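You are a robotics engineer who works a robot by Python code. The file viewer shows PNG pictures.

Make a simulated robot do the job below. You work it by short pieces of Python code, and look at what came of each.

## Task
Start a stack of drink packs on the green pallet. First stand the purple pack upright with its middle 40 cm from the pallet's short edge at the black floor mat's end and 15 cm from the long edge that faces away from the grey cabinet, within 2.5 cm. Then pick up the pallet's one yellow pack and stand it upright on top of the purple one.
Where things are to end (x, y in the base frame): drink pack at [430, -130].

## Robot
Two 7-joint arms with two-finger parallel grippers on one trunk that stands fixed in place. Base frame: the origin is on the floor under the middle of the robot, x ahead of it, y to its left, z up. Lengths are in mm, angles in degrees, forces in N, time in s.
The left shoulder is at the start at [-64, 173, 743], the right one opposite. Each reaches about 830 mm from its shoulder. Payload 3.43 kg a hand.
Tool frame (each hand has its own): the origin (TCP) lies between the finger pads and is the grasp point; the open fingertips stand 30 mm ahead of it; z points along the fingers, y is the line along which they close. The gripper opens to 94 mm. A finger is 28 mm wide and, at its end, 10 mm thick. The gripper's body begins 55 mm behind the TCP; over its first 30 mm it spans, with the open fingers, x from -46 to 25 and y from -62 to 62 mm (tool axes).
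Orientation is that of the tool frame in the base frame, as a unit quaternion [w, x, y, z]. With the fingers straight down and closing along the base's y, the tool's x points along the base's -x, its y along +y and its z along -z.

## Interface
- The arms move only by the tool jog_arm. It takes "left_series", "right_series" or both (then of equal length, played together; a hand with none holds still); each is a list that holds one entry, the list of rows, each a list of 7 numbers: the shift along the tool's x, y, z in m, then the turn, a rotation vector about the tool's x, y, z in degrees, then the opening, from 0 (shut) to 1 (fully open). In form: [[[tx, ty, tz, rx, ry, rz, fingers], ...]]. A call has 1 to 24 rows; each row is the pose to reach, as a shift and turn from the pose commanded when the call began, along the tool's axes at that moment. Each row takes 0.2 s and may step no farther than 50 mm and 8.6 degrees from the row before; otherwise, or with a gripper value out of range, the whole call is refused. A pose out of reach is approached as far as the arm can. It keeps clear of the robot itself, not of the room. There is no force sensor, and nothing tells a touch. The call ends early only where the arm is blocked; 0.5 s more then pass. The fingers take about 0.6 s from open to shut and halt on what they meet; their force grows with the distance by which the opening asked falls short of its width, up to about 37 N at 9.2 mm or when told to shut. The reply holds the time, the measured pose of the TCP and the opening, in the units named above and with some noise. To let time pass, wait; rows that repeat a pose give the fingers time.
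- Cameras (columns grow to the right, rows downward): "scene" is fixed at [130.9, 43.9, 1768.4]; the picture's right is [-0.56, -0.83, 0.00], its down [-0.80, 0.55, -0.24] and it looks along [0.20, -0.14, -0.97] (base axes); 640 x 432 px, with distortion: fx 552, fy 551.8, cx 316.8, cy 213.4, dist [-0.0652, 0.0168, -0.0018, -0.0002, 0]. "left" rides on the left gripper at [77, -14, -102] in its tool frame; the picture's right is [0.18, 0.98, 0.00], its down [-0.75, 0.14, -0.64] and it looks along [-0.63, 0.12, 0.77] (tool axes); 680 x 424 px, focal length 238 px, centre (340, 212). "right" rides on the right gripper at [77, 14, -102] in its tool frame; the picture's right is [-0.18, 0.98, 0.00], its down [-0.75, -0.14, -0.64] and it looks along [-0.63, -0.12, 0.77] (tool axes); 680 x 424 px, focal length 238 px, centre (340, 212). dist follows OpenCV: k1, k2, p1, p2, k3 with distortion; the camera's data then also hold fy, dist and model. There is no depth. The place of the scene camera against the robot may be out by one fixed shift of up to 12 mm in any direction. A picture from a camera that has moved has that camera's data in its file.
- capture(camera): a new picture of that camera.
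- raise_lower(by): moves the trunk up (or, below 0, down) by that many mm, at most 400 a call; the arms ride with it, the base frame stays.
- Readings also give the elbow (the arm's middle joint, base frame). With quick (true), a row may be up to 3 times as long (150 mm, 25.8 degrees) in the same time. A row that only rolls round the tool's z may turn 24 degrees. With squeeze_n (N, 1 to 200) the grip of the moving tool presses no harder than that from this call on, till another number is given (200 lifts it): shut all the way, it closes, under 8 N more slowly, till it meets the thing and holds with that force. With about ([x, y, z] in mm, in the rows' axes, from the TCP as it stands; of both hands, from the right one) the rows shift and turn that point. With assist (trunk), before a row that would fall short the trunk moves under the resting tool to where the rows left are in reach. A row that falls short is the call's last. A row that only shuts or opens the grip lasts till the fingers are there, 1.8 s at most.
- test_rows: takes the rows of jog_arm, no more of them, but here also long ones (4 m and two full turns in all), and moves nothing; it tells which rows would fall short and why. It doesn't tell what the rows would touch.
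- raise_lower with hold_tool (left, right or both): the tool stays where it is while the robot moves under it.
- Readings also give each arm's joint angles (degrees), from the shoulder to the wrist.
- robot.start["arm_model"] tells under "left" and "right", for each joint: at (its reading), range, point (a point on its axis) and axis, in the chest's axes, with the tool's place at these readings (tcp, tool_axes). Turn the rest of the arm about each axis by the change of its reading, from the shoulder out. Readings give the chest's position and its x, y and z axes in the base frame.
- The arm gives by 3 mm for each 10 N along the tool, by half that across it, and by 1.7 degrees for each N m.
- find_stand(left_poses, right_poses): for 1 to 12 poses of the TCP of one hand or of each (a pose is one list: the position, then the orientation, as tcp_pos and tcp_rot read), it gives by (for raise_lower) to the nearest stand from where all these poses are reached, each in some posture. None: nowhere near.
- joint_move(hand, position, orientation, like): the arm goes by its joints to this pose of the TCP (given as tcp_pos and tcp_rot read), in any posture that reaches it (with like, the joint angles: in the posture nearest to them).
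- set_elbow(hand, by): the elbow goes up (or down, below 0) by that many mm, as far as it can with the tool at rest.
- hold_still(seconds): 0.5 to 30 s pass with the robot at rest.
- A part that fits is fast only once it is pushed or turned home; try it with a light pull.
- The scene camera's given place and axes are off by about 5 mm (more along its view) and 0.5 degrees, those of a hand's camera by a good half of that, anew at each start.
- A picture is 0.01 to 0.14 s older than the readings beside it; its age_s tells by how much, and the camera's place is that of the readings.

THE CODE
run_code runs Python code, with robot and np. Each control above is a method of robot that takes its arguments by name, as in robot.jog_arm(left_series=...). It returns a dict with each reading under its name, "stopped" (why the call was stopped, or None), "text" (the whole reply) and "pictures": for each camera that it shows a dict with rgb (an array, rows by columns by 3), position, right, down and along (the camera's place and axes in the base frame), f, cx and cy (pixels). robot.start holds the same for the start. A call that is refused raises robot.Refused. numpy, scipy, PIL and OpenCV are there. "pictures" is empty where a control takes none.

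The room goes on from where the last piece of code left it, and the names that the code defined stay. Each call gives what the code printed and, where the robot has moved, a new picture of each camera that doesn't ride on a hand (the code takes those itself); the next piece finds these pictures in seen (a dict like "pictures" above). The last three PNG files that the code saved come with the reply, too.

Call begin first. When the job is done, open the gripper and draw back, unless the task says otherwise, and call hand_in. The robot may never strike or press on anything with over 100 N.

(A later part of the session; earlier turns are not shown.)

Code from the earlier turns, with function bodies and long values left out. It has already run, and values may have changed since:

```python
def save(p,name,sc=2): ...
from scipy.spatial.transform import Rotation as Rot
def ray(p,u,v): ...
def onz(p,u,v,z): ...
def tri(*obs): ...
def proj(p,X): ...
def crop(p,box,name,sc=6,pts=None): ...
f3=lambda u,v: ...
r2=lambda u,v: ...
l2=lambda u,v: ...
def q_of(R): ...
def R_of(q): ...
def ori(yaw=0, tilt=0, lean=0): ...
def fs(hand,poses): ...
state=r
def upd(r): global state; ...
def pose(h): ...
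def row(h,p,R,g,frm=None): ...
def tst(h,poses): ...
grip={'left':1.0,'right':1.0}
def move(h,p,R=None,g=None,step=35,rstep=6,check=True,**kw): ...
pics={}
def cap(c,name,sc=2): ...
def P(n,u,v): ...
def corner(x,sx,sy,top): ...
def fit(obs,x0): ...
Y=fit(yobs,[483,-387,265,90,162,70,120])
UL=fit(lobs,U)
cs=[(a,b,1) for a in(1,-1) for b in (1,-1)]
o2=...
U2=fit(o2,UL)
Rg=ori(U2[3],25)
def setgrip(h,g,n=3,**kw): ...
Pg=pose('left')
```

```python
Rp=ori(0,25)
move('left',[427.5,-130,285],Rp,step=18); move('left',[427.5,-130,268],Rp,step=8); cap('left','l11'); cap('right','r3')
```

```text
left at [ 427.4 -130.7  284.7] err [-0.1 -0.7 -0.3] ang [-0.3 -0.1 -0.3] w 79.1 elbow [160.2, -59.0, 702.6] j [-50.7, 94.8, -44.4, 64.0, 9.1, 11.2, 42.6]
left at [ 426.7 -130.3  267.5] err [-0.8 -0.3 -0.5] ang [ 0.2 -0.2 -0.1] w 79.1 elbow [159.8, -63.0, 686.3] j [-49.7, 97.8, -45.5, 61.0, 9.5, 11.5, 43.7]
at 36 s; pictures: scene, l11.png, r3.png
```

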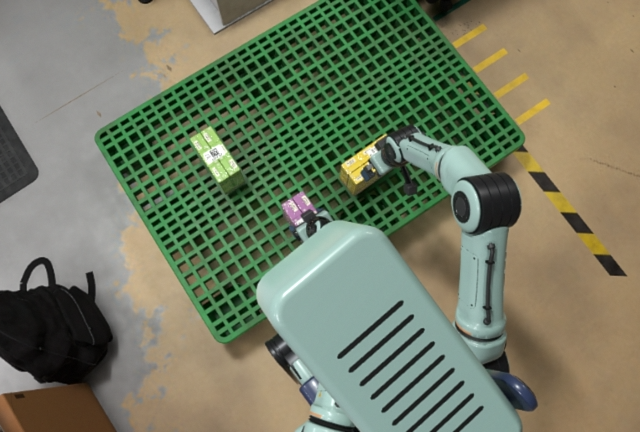

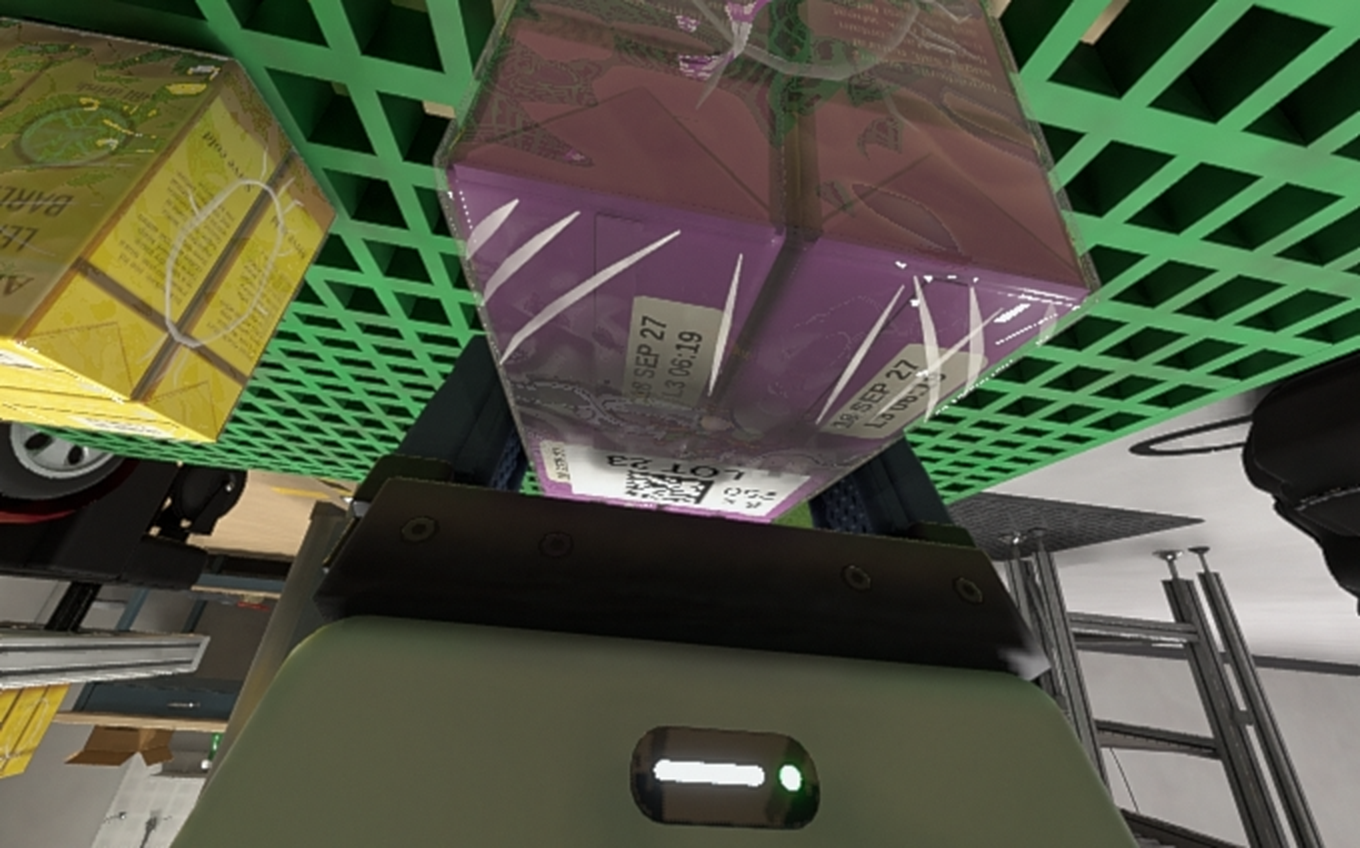

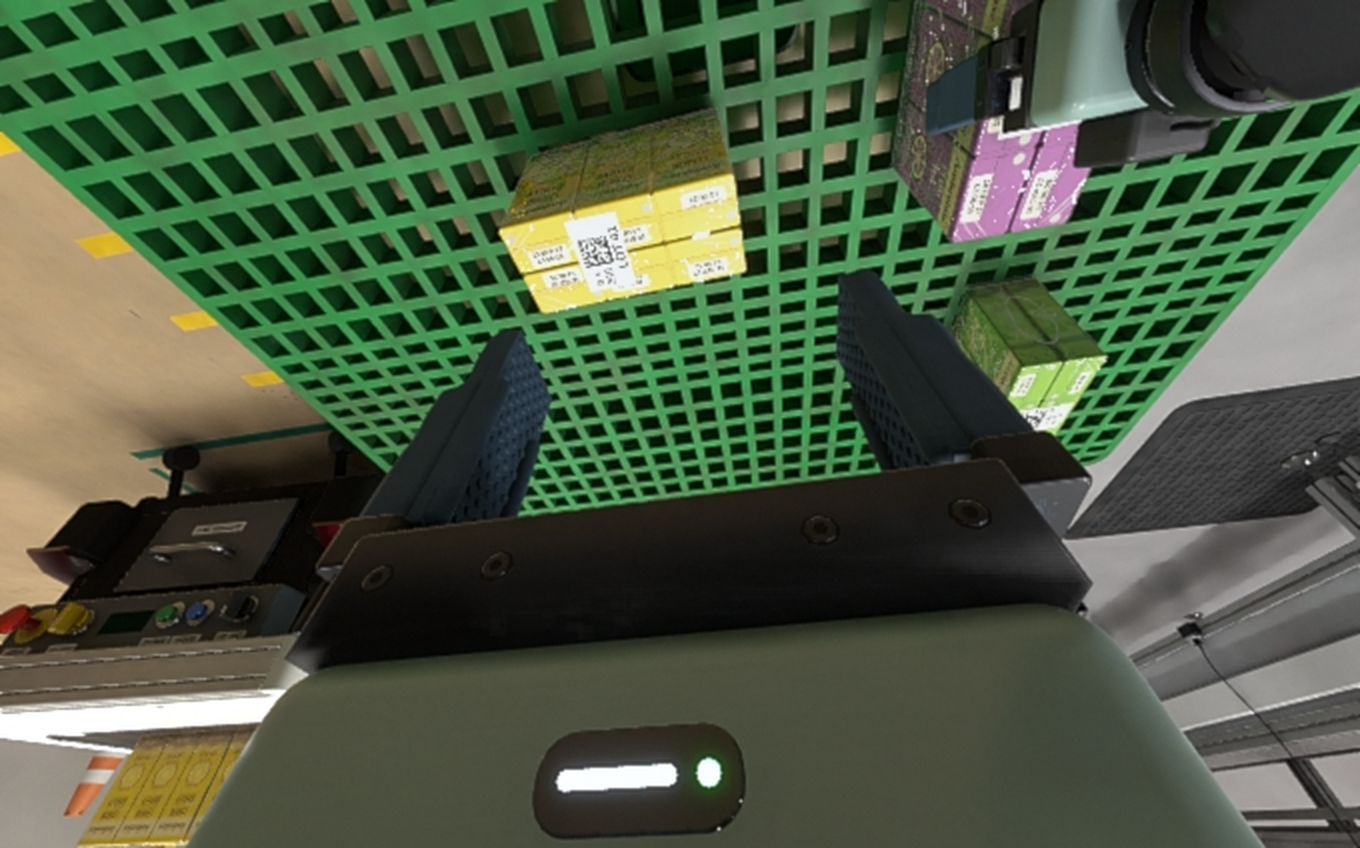

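```python
move('left',[427.5,-130,253],Rp,step=5); move('left',[427.5,-130,247],Rp,step=3); cap('left','l12')
setgrip('left',0.88,3); setgrip('left',1.0,3); cap('left','l13')
```

```text
left at [ 426.  -128.8  253.1] err [-1.5  1.2  0.1] ang [-0.2  0.2  0.2] w 79.1 elbow [161.8, -54.2, 668.4] j [-47.8, 100.1, -45.7, 57.5, 9.8, 12.2, 44.1]
left at [ 429.6 -130.2  247.4] err [ 2.1 -0.2  0.4] ang [0.1 0.  0.2] w 79.1 elbow [158.9, -53.1, 658.3] j [-47.2, 101.5, -46.4, 54.8, 9.9, 13.7, 44.7]
left [430.1, -130.6, 248.3] [0.218, -0.001, 0.976, 0.004] w 82.3 None
left [430.2, -130.5, 248.3] [0.218, -0.001, 0.976, 0.004] w 94.0 None
at 41 s; pictures: scene, l12.png, l13.png
```

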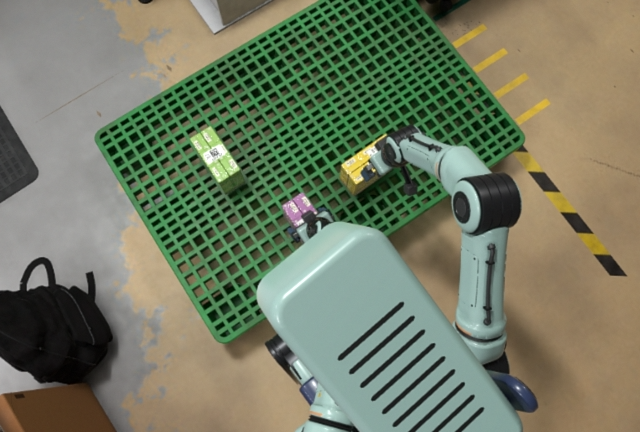

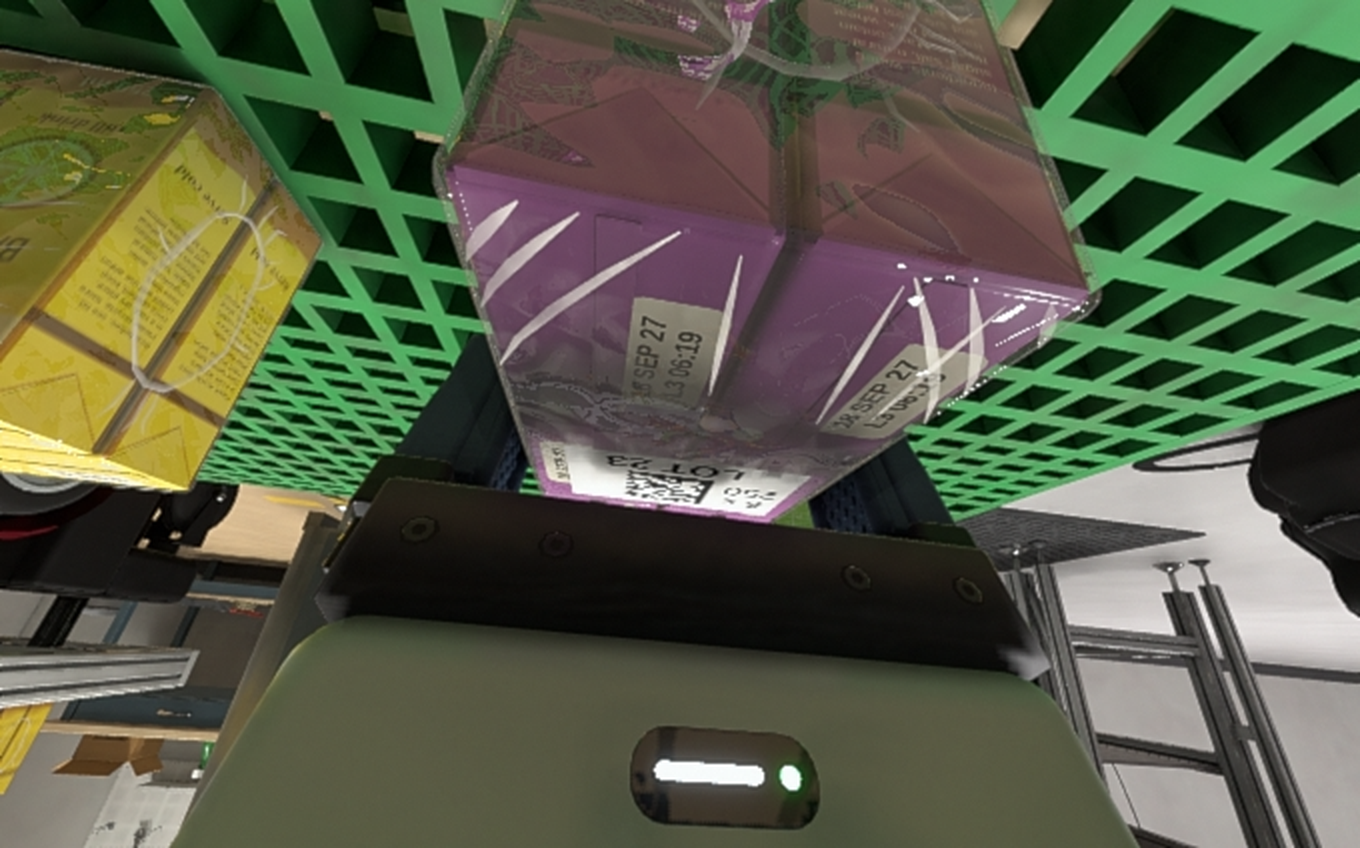

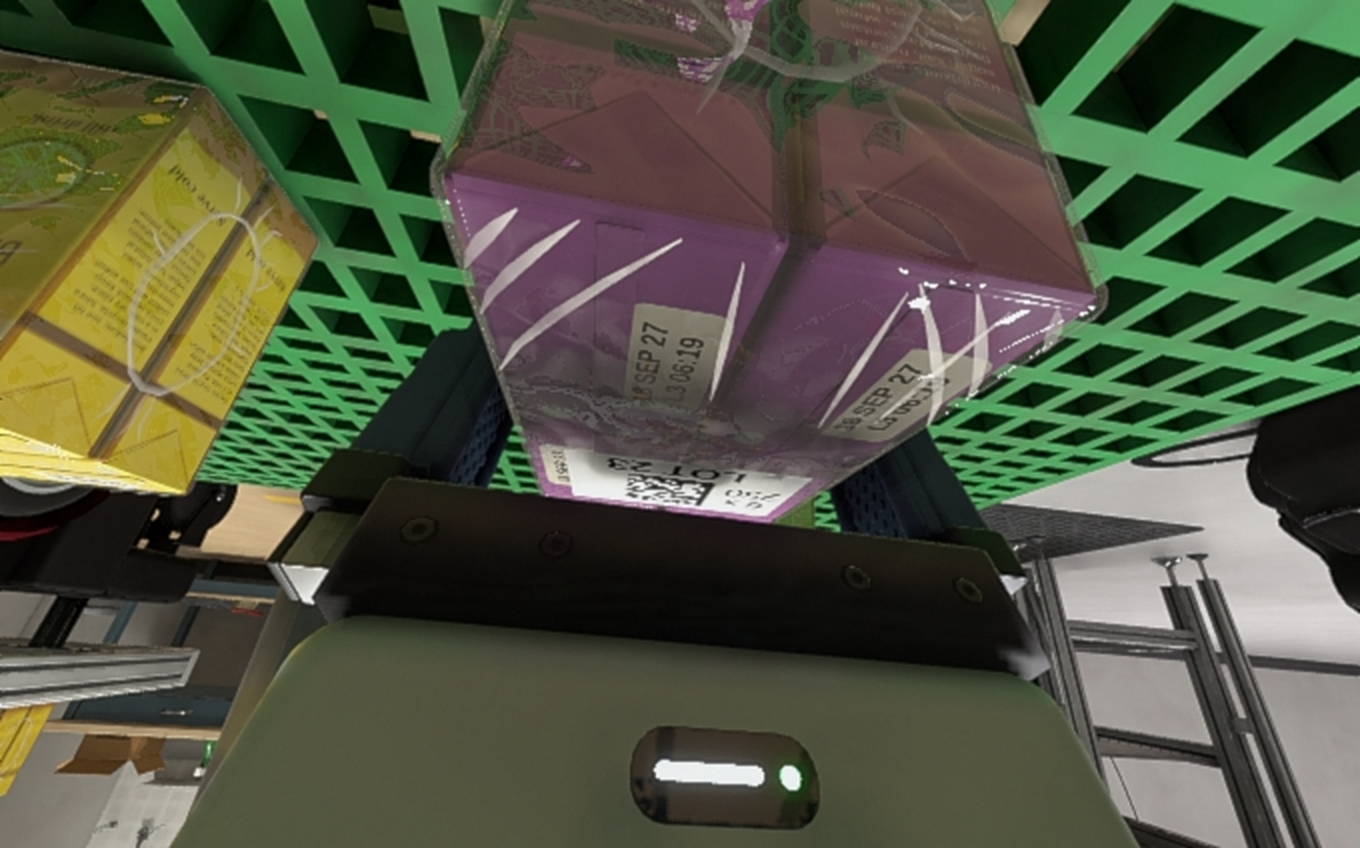

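```python
p0,Rr=pose('left')
move('left',p0+[0,0,70],Rr,step=12); move('left',[380,-130,390],Rp); cap('left','l14')
move('left',[400,170,470],ori(-50,10)); cap('left','l15')
move('right',[370,-250,480],ori(0,5)); cap('right','r4')
```

```text
left at [ 429.7 -131.4  318.3] err [-0.5 -0.9  0. ] ang [0. 0. 0.] w 94.0 elbow [162.3, -63.4, 730.0] j [-53.4, 90.4, -44.7, 68.3, 8.8, 12.4, 41.9]
left at [ 380.6 -129.4  388.7] err [ 0.6  0.6 -1.3] ang [-0.   0.  -0.4] w 94.0 elbow [126.6, -75.7, 815.7] j [-64.9, 78.4, -44.5, 89.7, 8.8, 7.3, 41.3]
left at [397.4 171.9 470.9] err [-2.6  1.9  0.9] ang [-0.2 -0.   0. ] w 94.0 elbow [195.9, 269.5, 902.4] j [3.6, 32.8, 3.8, 103.9, -30.8, 25.6, -29.4]
right at [ 371.9 -252.7  482.7] err [ 1.9 -2.7  2.7] ang [ 0.1 -0.  -0.2] w 94.1 elbow [171.4, -262.7, 927.0] j [-3.1, 27.5, -13.1, 107.8, -24.4, 25.1, 9.8]
at 49 s; pictures: scene, l14.png, l15.png, r4.png
```

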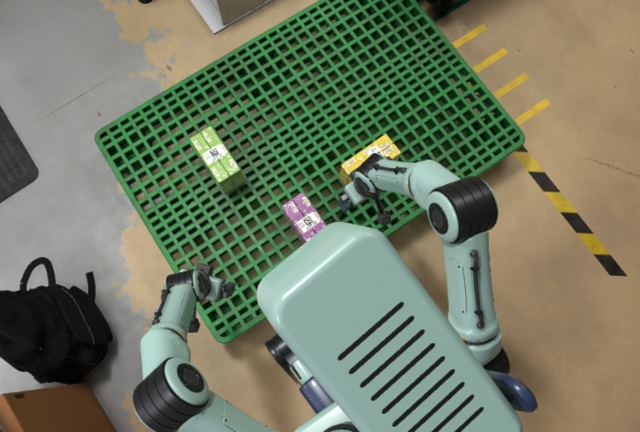

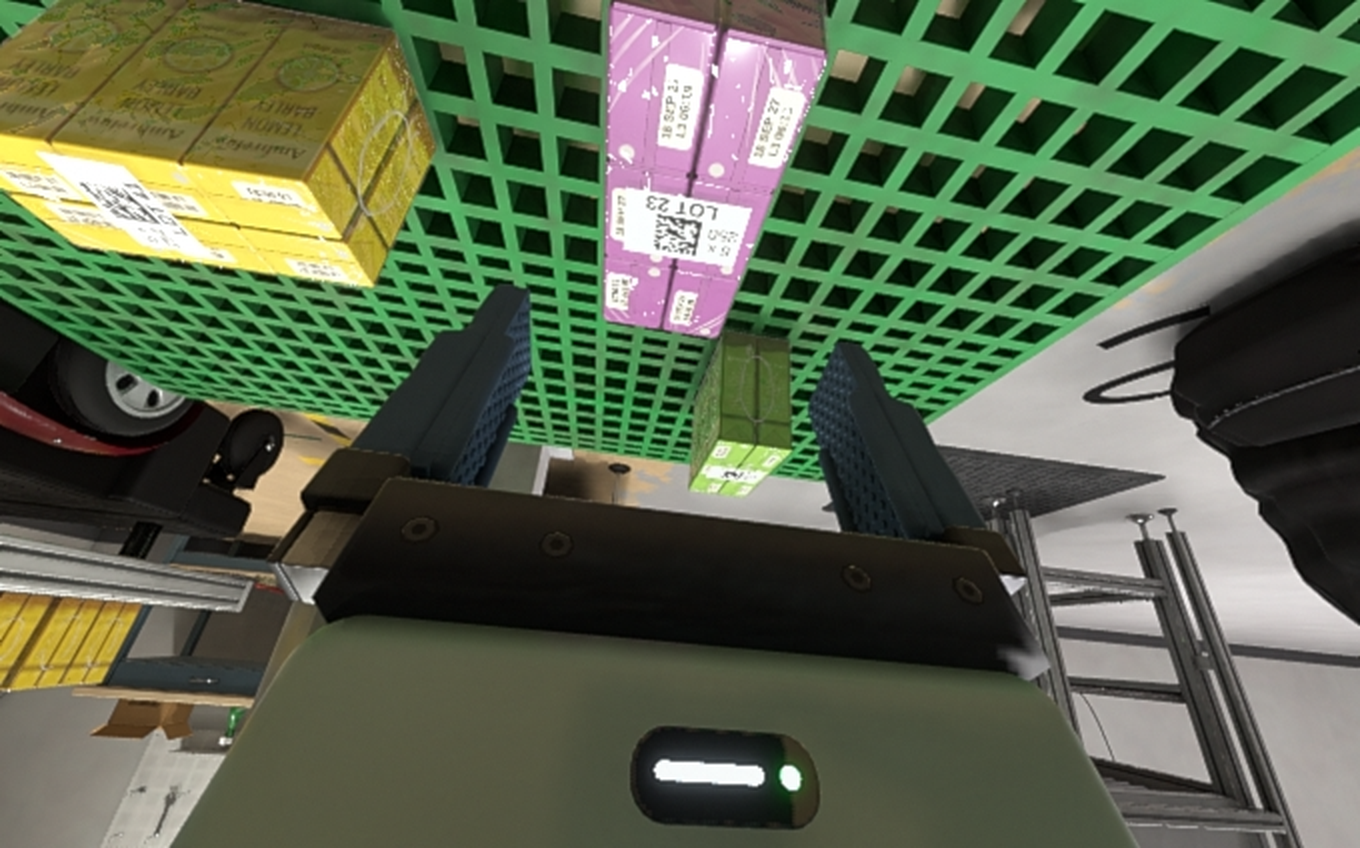

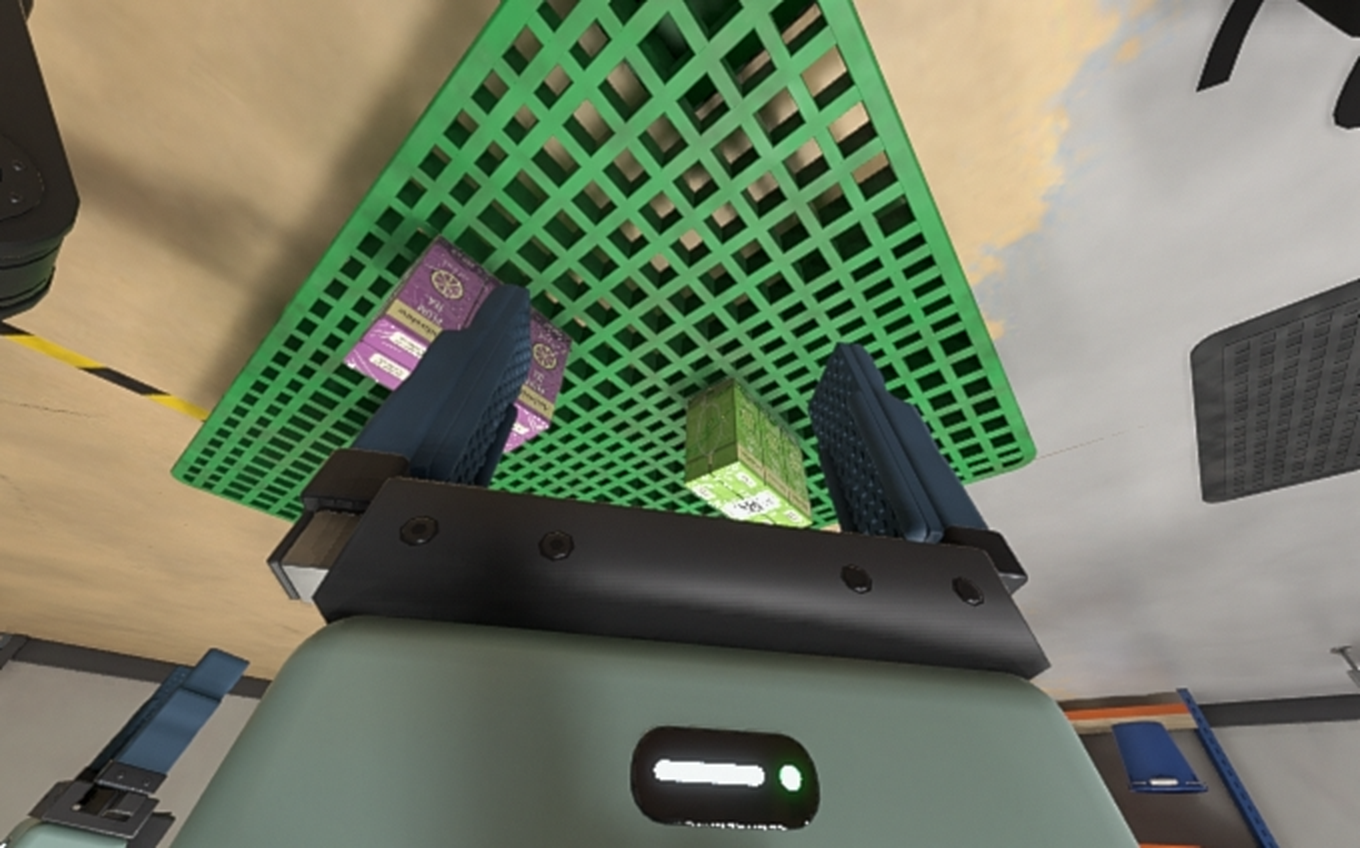

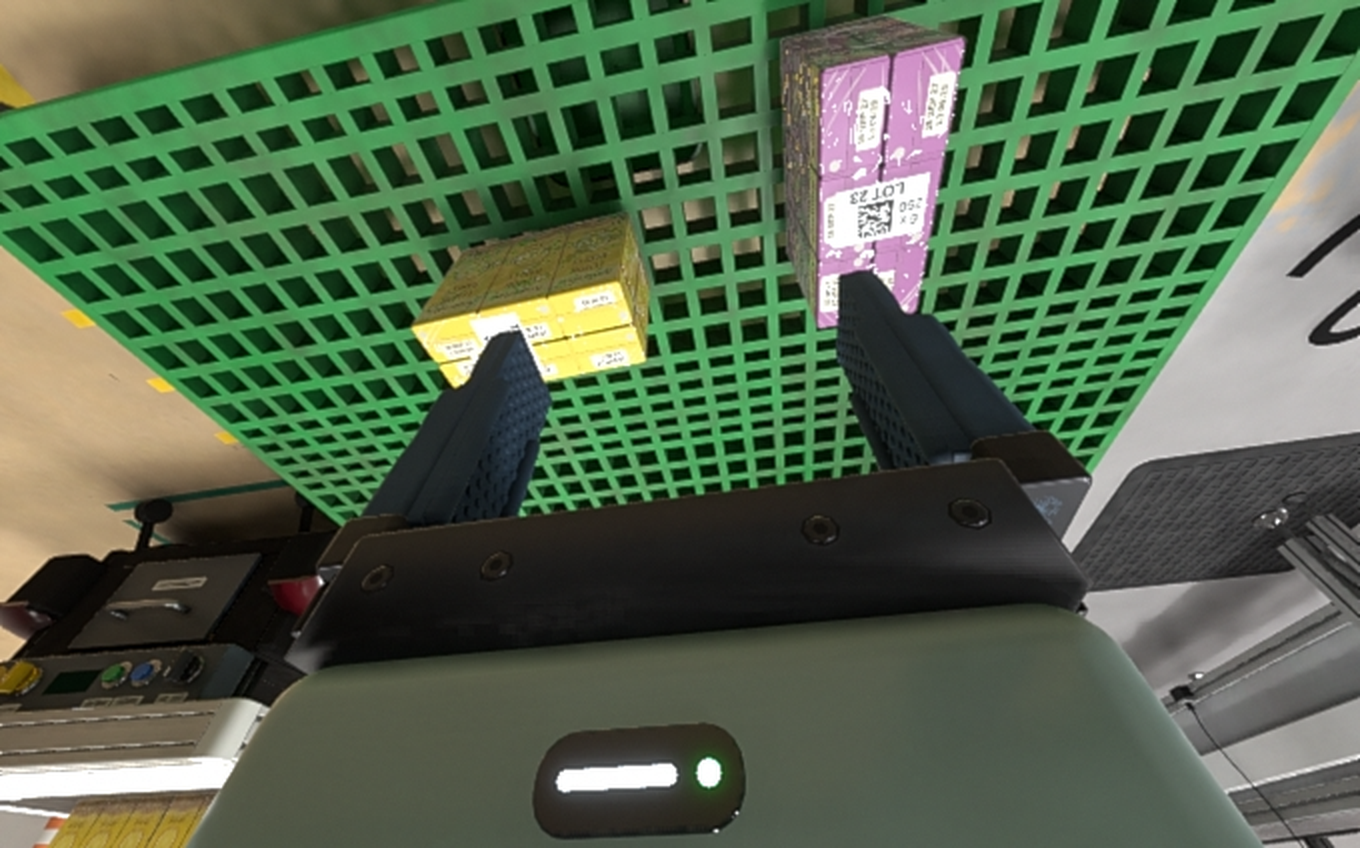

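```python
o3=[((-1,-1,1),P('l14',611,2)),((-1,1,1),P('l14',826,50)),((1,-1,1),P('l14',604,320)),((1,1,1),P('l14',719,337)),
((-1,-1,1),P('l15',344,363)),((1,1,1),P('l15',550,424)),((-1,1,0),P('l15',440,235)),((1,1,0),P('l15',573,338)),
((-1,-1,1),P('r4',820,69)),((-1,1,1),P('r4',964,38)),((1,-1,1),P('r4',818,328)),((-1,-1,0),P('r4',780,38)),((-1,1,0),P('r4',884,15))]
U3=fit(o3,[430,-130,266,0,163,72,127])
for o in [P('r4',10,113),P('r4',300,37),P('r4',440,0),P('l15',500,2),P('l15',250,360),P('r4',1355,75),P('r4',1110,445),P('l15',852,0),P('l15',1020,420)]: print(onz(*o,140).round())
for c,o in [((1,1,1),P('r4',620,279)),((1,-1,1),P('r4',645,362)),((-1,1,1),P('r4',412,328))]: print(onz(*o,266),corner(Y,*c))
Ry=ori(-88.3,25)
move('right',[478,-330,390],Ry); cap('right','r5')
move('right',[481,-365,325],Ry,step=20); cap('right','r6')
for n in('r5','r6'): print(proj(pics[n],[corner(Y,*c) for c in cs])*2+1)
```

```text
fit cx,cy,ztop,yaw,L,W,H [ 427.5 -130.4  269.3    0.5  161.    70.7  131.8] res [2.7 1.8 0.3 0.5 1.8 1.5 1.1 0.5 3.9 2.6 1.6 2.3 1.2]
[ 277. -752.  140.]
[ 279. -503.  140.]
[ 280. -395.  140.]
[287.  91. 140.]
[ 286. -432.  140.]
[450. 264. 140.]
[875. 263. 140.]
[433. 272. 140.]
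[957. 265. 140.]
[ 439.62 -304.95  266.  ] [ 442.81 -305.68  264.94]
[ 514.07 -305.22  266.  ] [ 515.36 -303.52  264.94]
[ 447.36 -470.21  266.  ] [ 447.7  -470.17  264.94]
right at [ 476.8 -326.3  388.6] err [-1.2  3.7 -1.4] ang [0.2 0.1 0. ] w 94.1 elbow [261.9, -150.7, 764.4] j [-16.5, 67.5, -49.9, 66.2, 1.3, 37.5, 87.8]
right at [ 480.4 -366.4  323.7] err [-0.6 -1.4 -1.3] ang [0.1 0.  0.2] w 94.1 elbow [264.3, -187.9, 695.6] j [-5.3, 76.5, -47.2, 51.3, 2.6, 38.5, 86.3]
[[555.38  74.5 ]
 [766.38  25.04]
 [655.67 344.02]
 [767.03 325.93]]
[[451.79  55.19]
 [794.86 -30.21]
 [639.32 403.74]
 [779.12 382.9 ]]
at 56 s; pictures: scene, r5.png, r6.png
```

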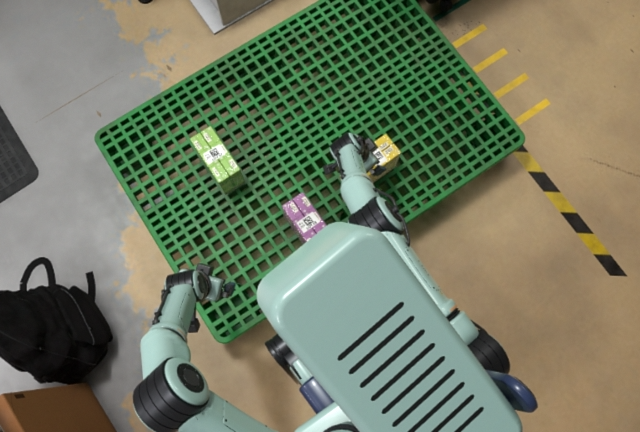

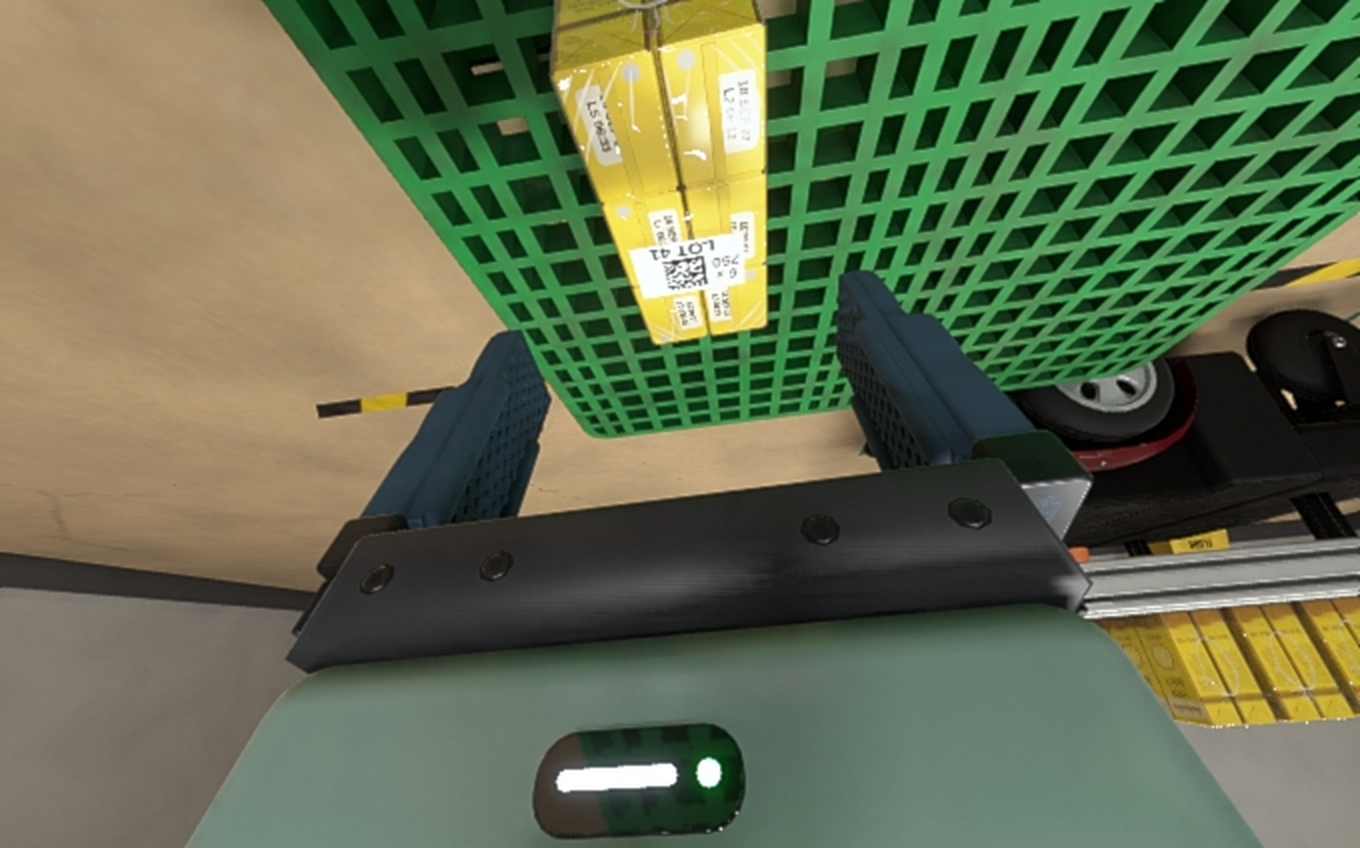

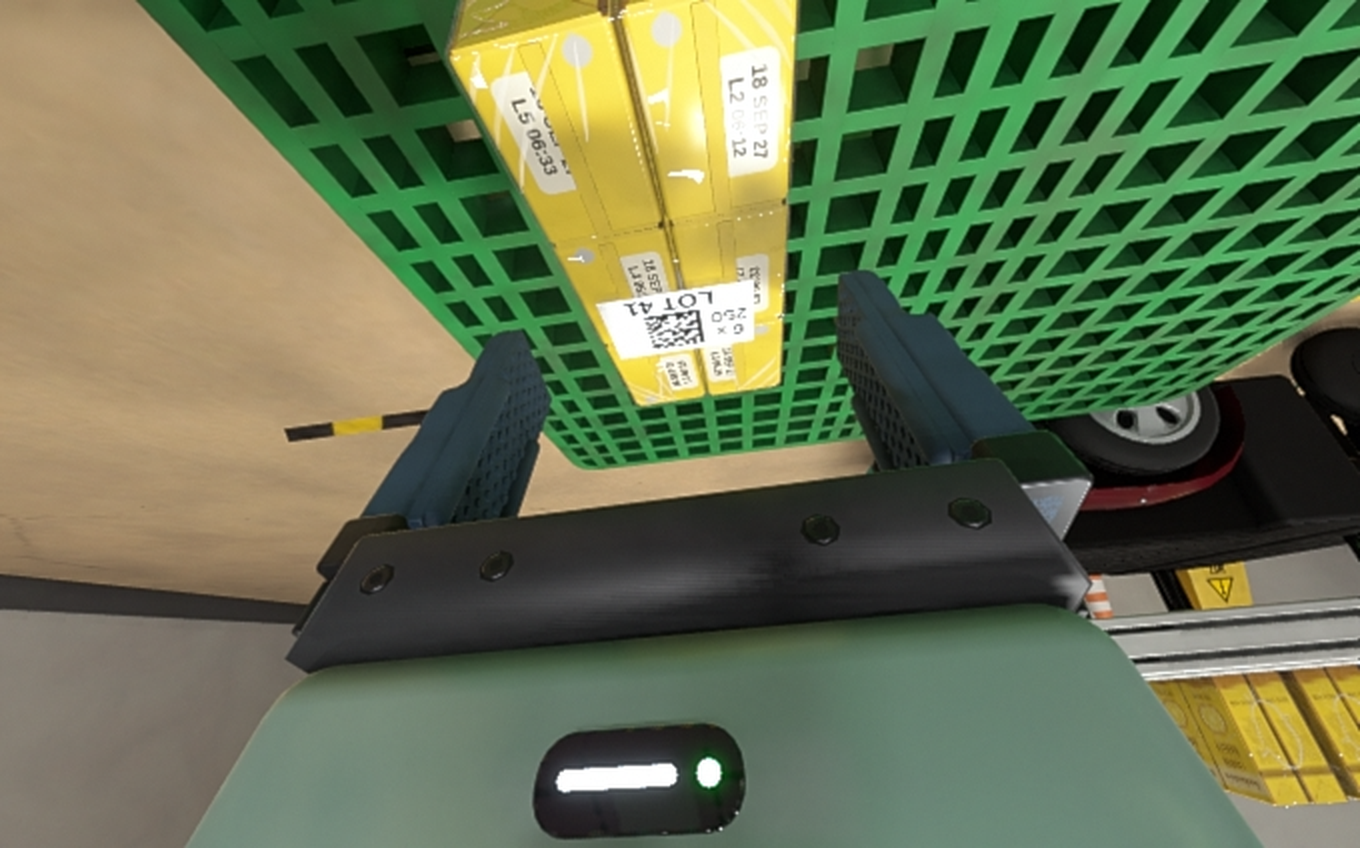

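```python
print(tst('right',[([481.4,-384,302],Ry),([481.4,-384,275],Ry),([481.4,-384,248],Ry)]))
move('right',[481.4,-384,302],Ry,step=10); cap('right','r7')
print(proj(pics['r7'],[corner(Y,*c) for c in cs])*2+1)
```

```text
every row is in reach
right at [ 482.8 -383.5  302.5] err [1.4 0.5 0.5] ang [0.1 0.  0.2] w 94.1 elbow [255.4, -203.9, 666.5] j [-0.3, 80.4, -46.4, 43.0, 2.9, 40.5, 85.6]
[[358.24  23.96]
 [811.71 -94.61]
 [626.97 431.09]
 [782.09 409.  ]]
at 57 s; pictures: scene, r7.png
```

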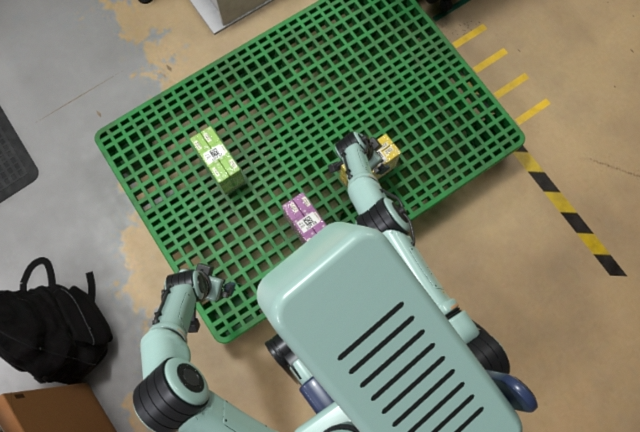

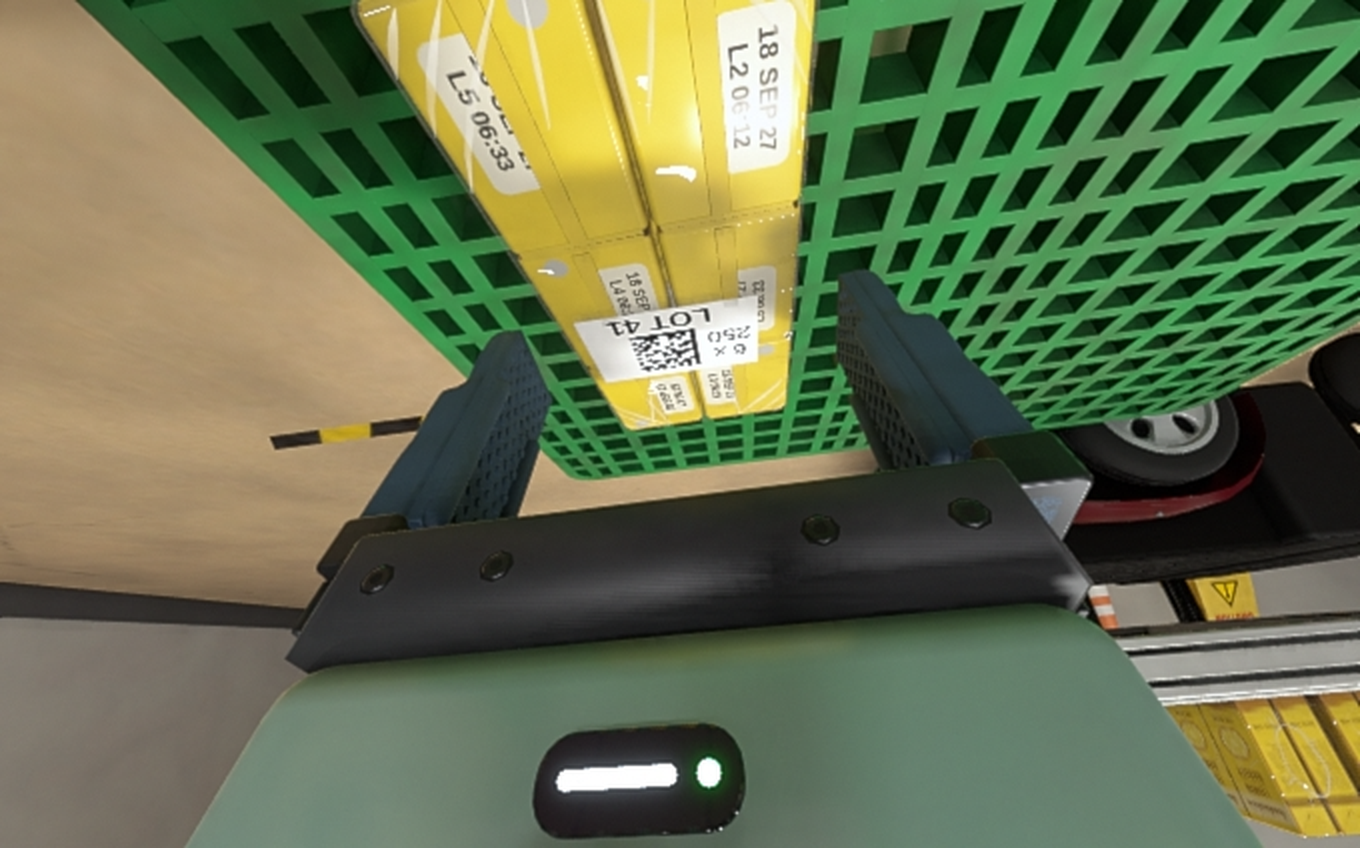

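```python
move('right',[481.4,-384,248],Ry,step=10); cap('right','r8')
```

```text
right at [ 479.6 -386.4  249.5] err [-1.8 -2.4  1.5] ang [ 0.1  0.1 -0.3] w 94.1 elbow [217.9, -238.3, 570.0] j [12.0, 95.1, -45.5, 11.9, 1.1, 52.8, 89.3]
at 59 s; pictures: scene, r8.png
```

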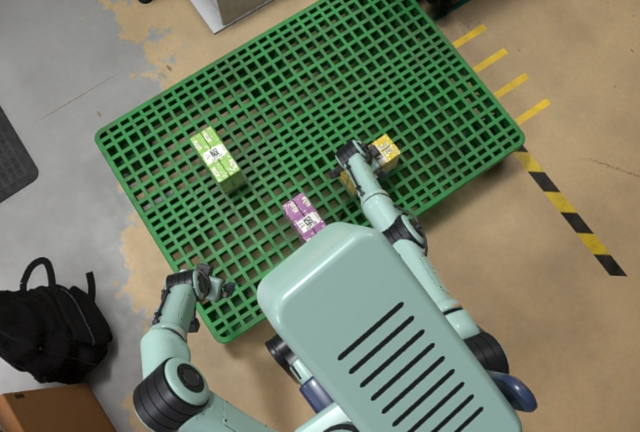

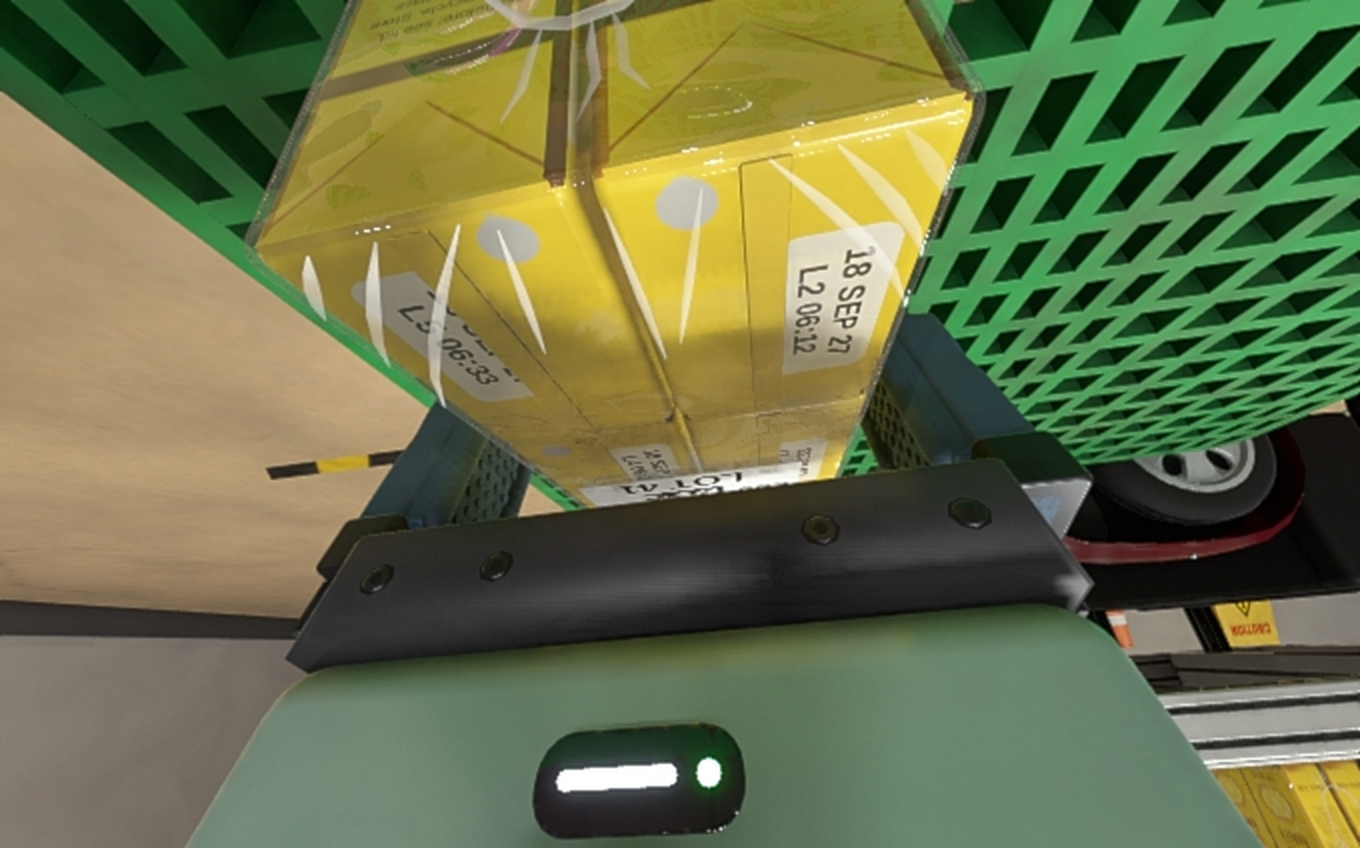

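```python
setgrip('right',0.8,2); setgrip('right',0.0,3); cap('right','r9'); Pgy=pose('right')
if state['right_gripper_width']>62:
    move('right',Pgy[0]+[0,0,40],Pgy[1],step=8); cap('right','r10')
```

```text
right [479.6, -386.4, 249.9] [0.157, 0.682, 0.698, -0.15] w 79.5 None
right [479.7, -386.3, 249.9] [0.156, 0.682, 0.698, -0.151] w 79.4 None
right at [ 480.1 -385.9  287.3] err [ 0.4  0.4 -2.6] ang [0. 0. 0.] w 79.3 elbow [253.2, -210.6, 652.3] j [1.5, 82.0, -44.3, 40.6, -0.3, 40.5, 88.2]
at 63 s; pictures: scene, r9.png, r10.png
```

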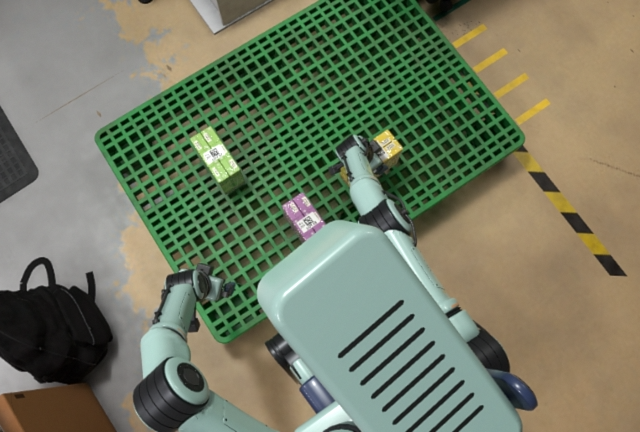

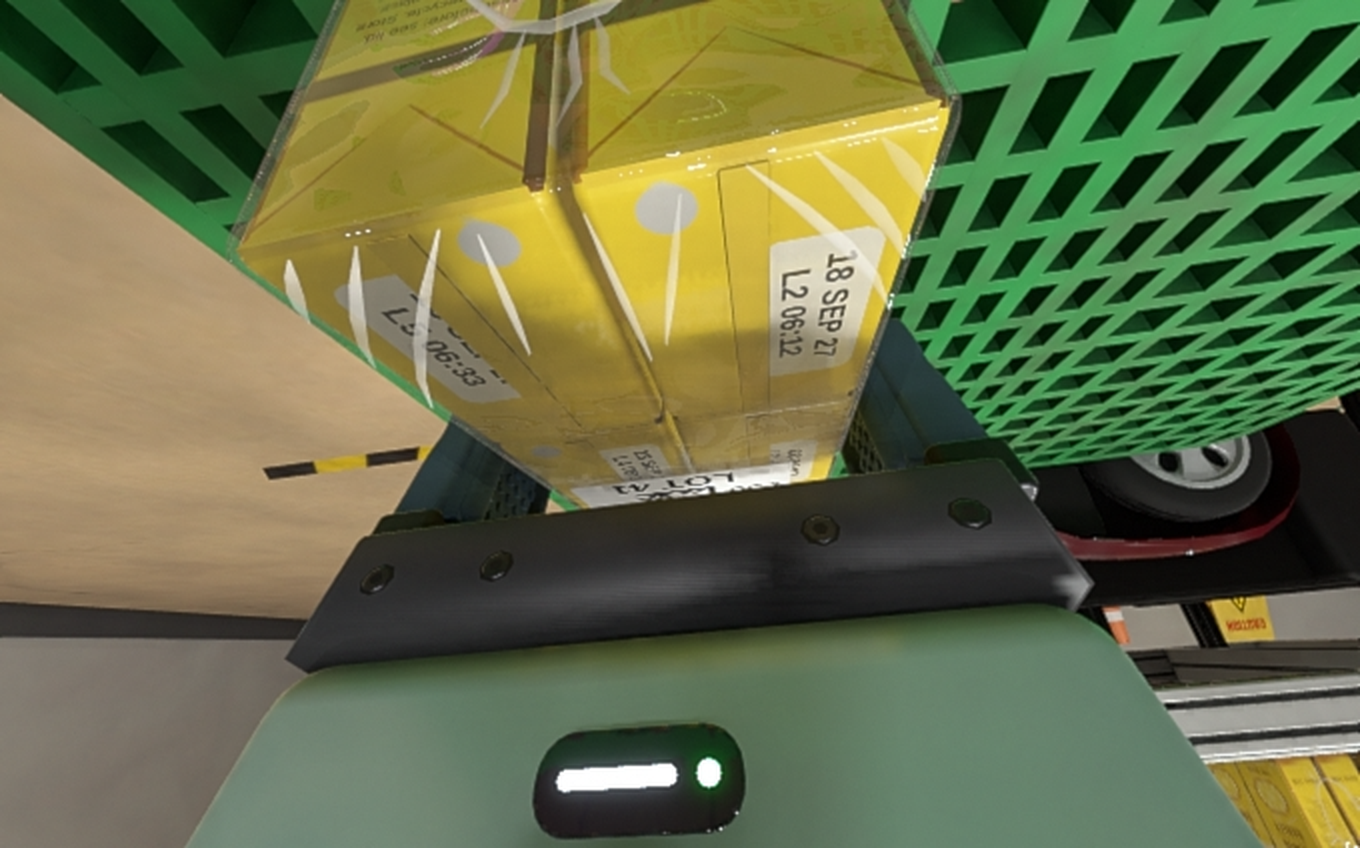

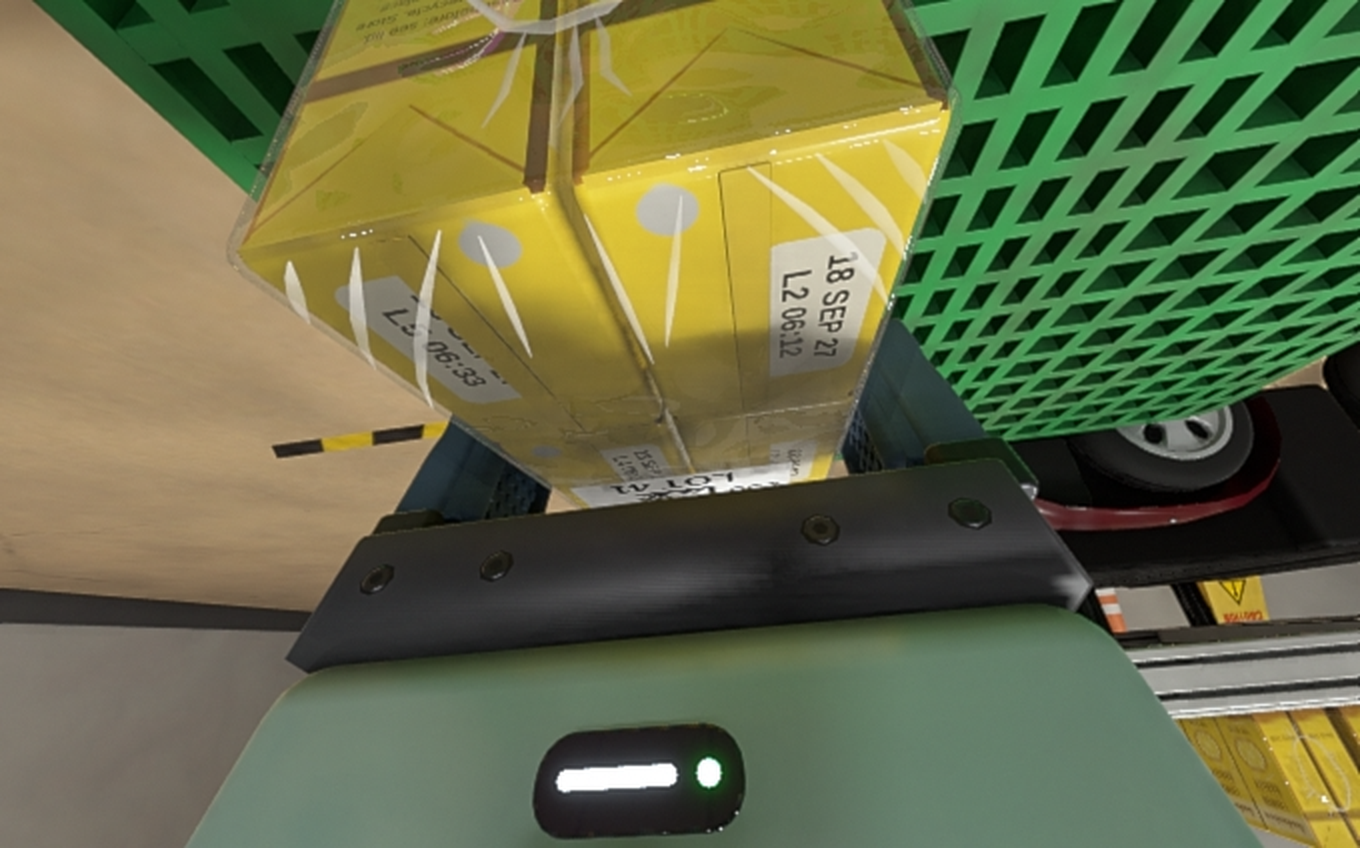

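```python
move('right',[470,-370,425],Pgy[1],step=15)
Rs=Rot.from_euler('z',88.6+0.3,degrees=True).as_matrix()@Pgy[1]
print(Rs.round(3))
move('right',[435,-300,425],Rs,step=15,rstep=4)
move('left',[430,130,350],ori(-90,30)); cap('left','l16'); cap('right','r11')
```

```text
right at [ 471.9 -367.5  426.6] err [1.9 2.5 1.6] ang [-0.1 -0.1  0. ] w 79.3 elbow [254.7, -176.4, 797.4] j [-14.2, 60.4, -48.2, 69.1, -3.0, 37.6, 85.3]
[[-0.91 -0.    0.42]
 [-0.    1.    0.  ]
 [-0.42  0.   -0.91]]
right at [ 434.4 -300.   423.4] err [-0.6  0.  -1.6] ang [-0.3  0.1 -0.1] w 79.3 elbow [210.0, -276.2, 873.0] j [3.5, 38.1, -16.9, 103.0, -49.4, -4.5, 30.3]
left at [431.2 129.3 348.3] err [ 1.2 -0.7 -1.7] ang [-0.1  0.3  0.3] w 94.0 elbow [221.2, 332.5, 713.6] j [28.8, 64.9, 35.4, 75.6, -30.4, 38.3, -87.3]
at 75 s; pictures: scene, l16.png, r11.png
```

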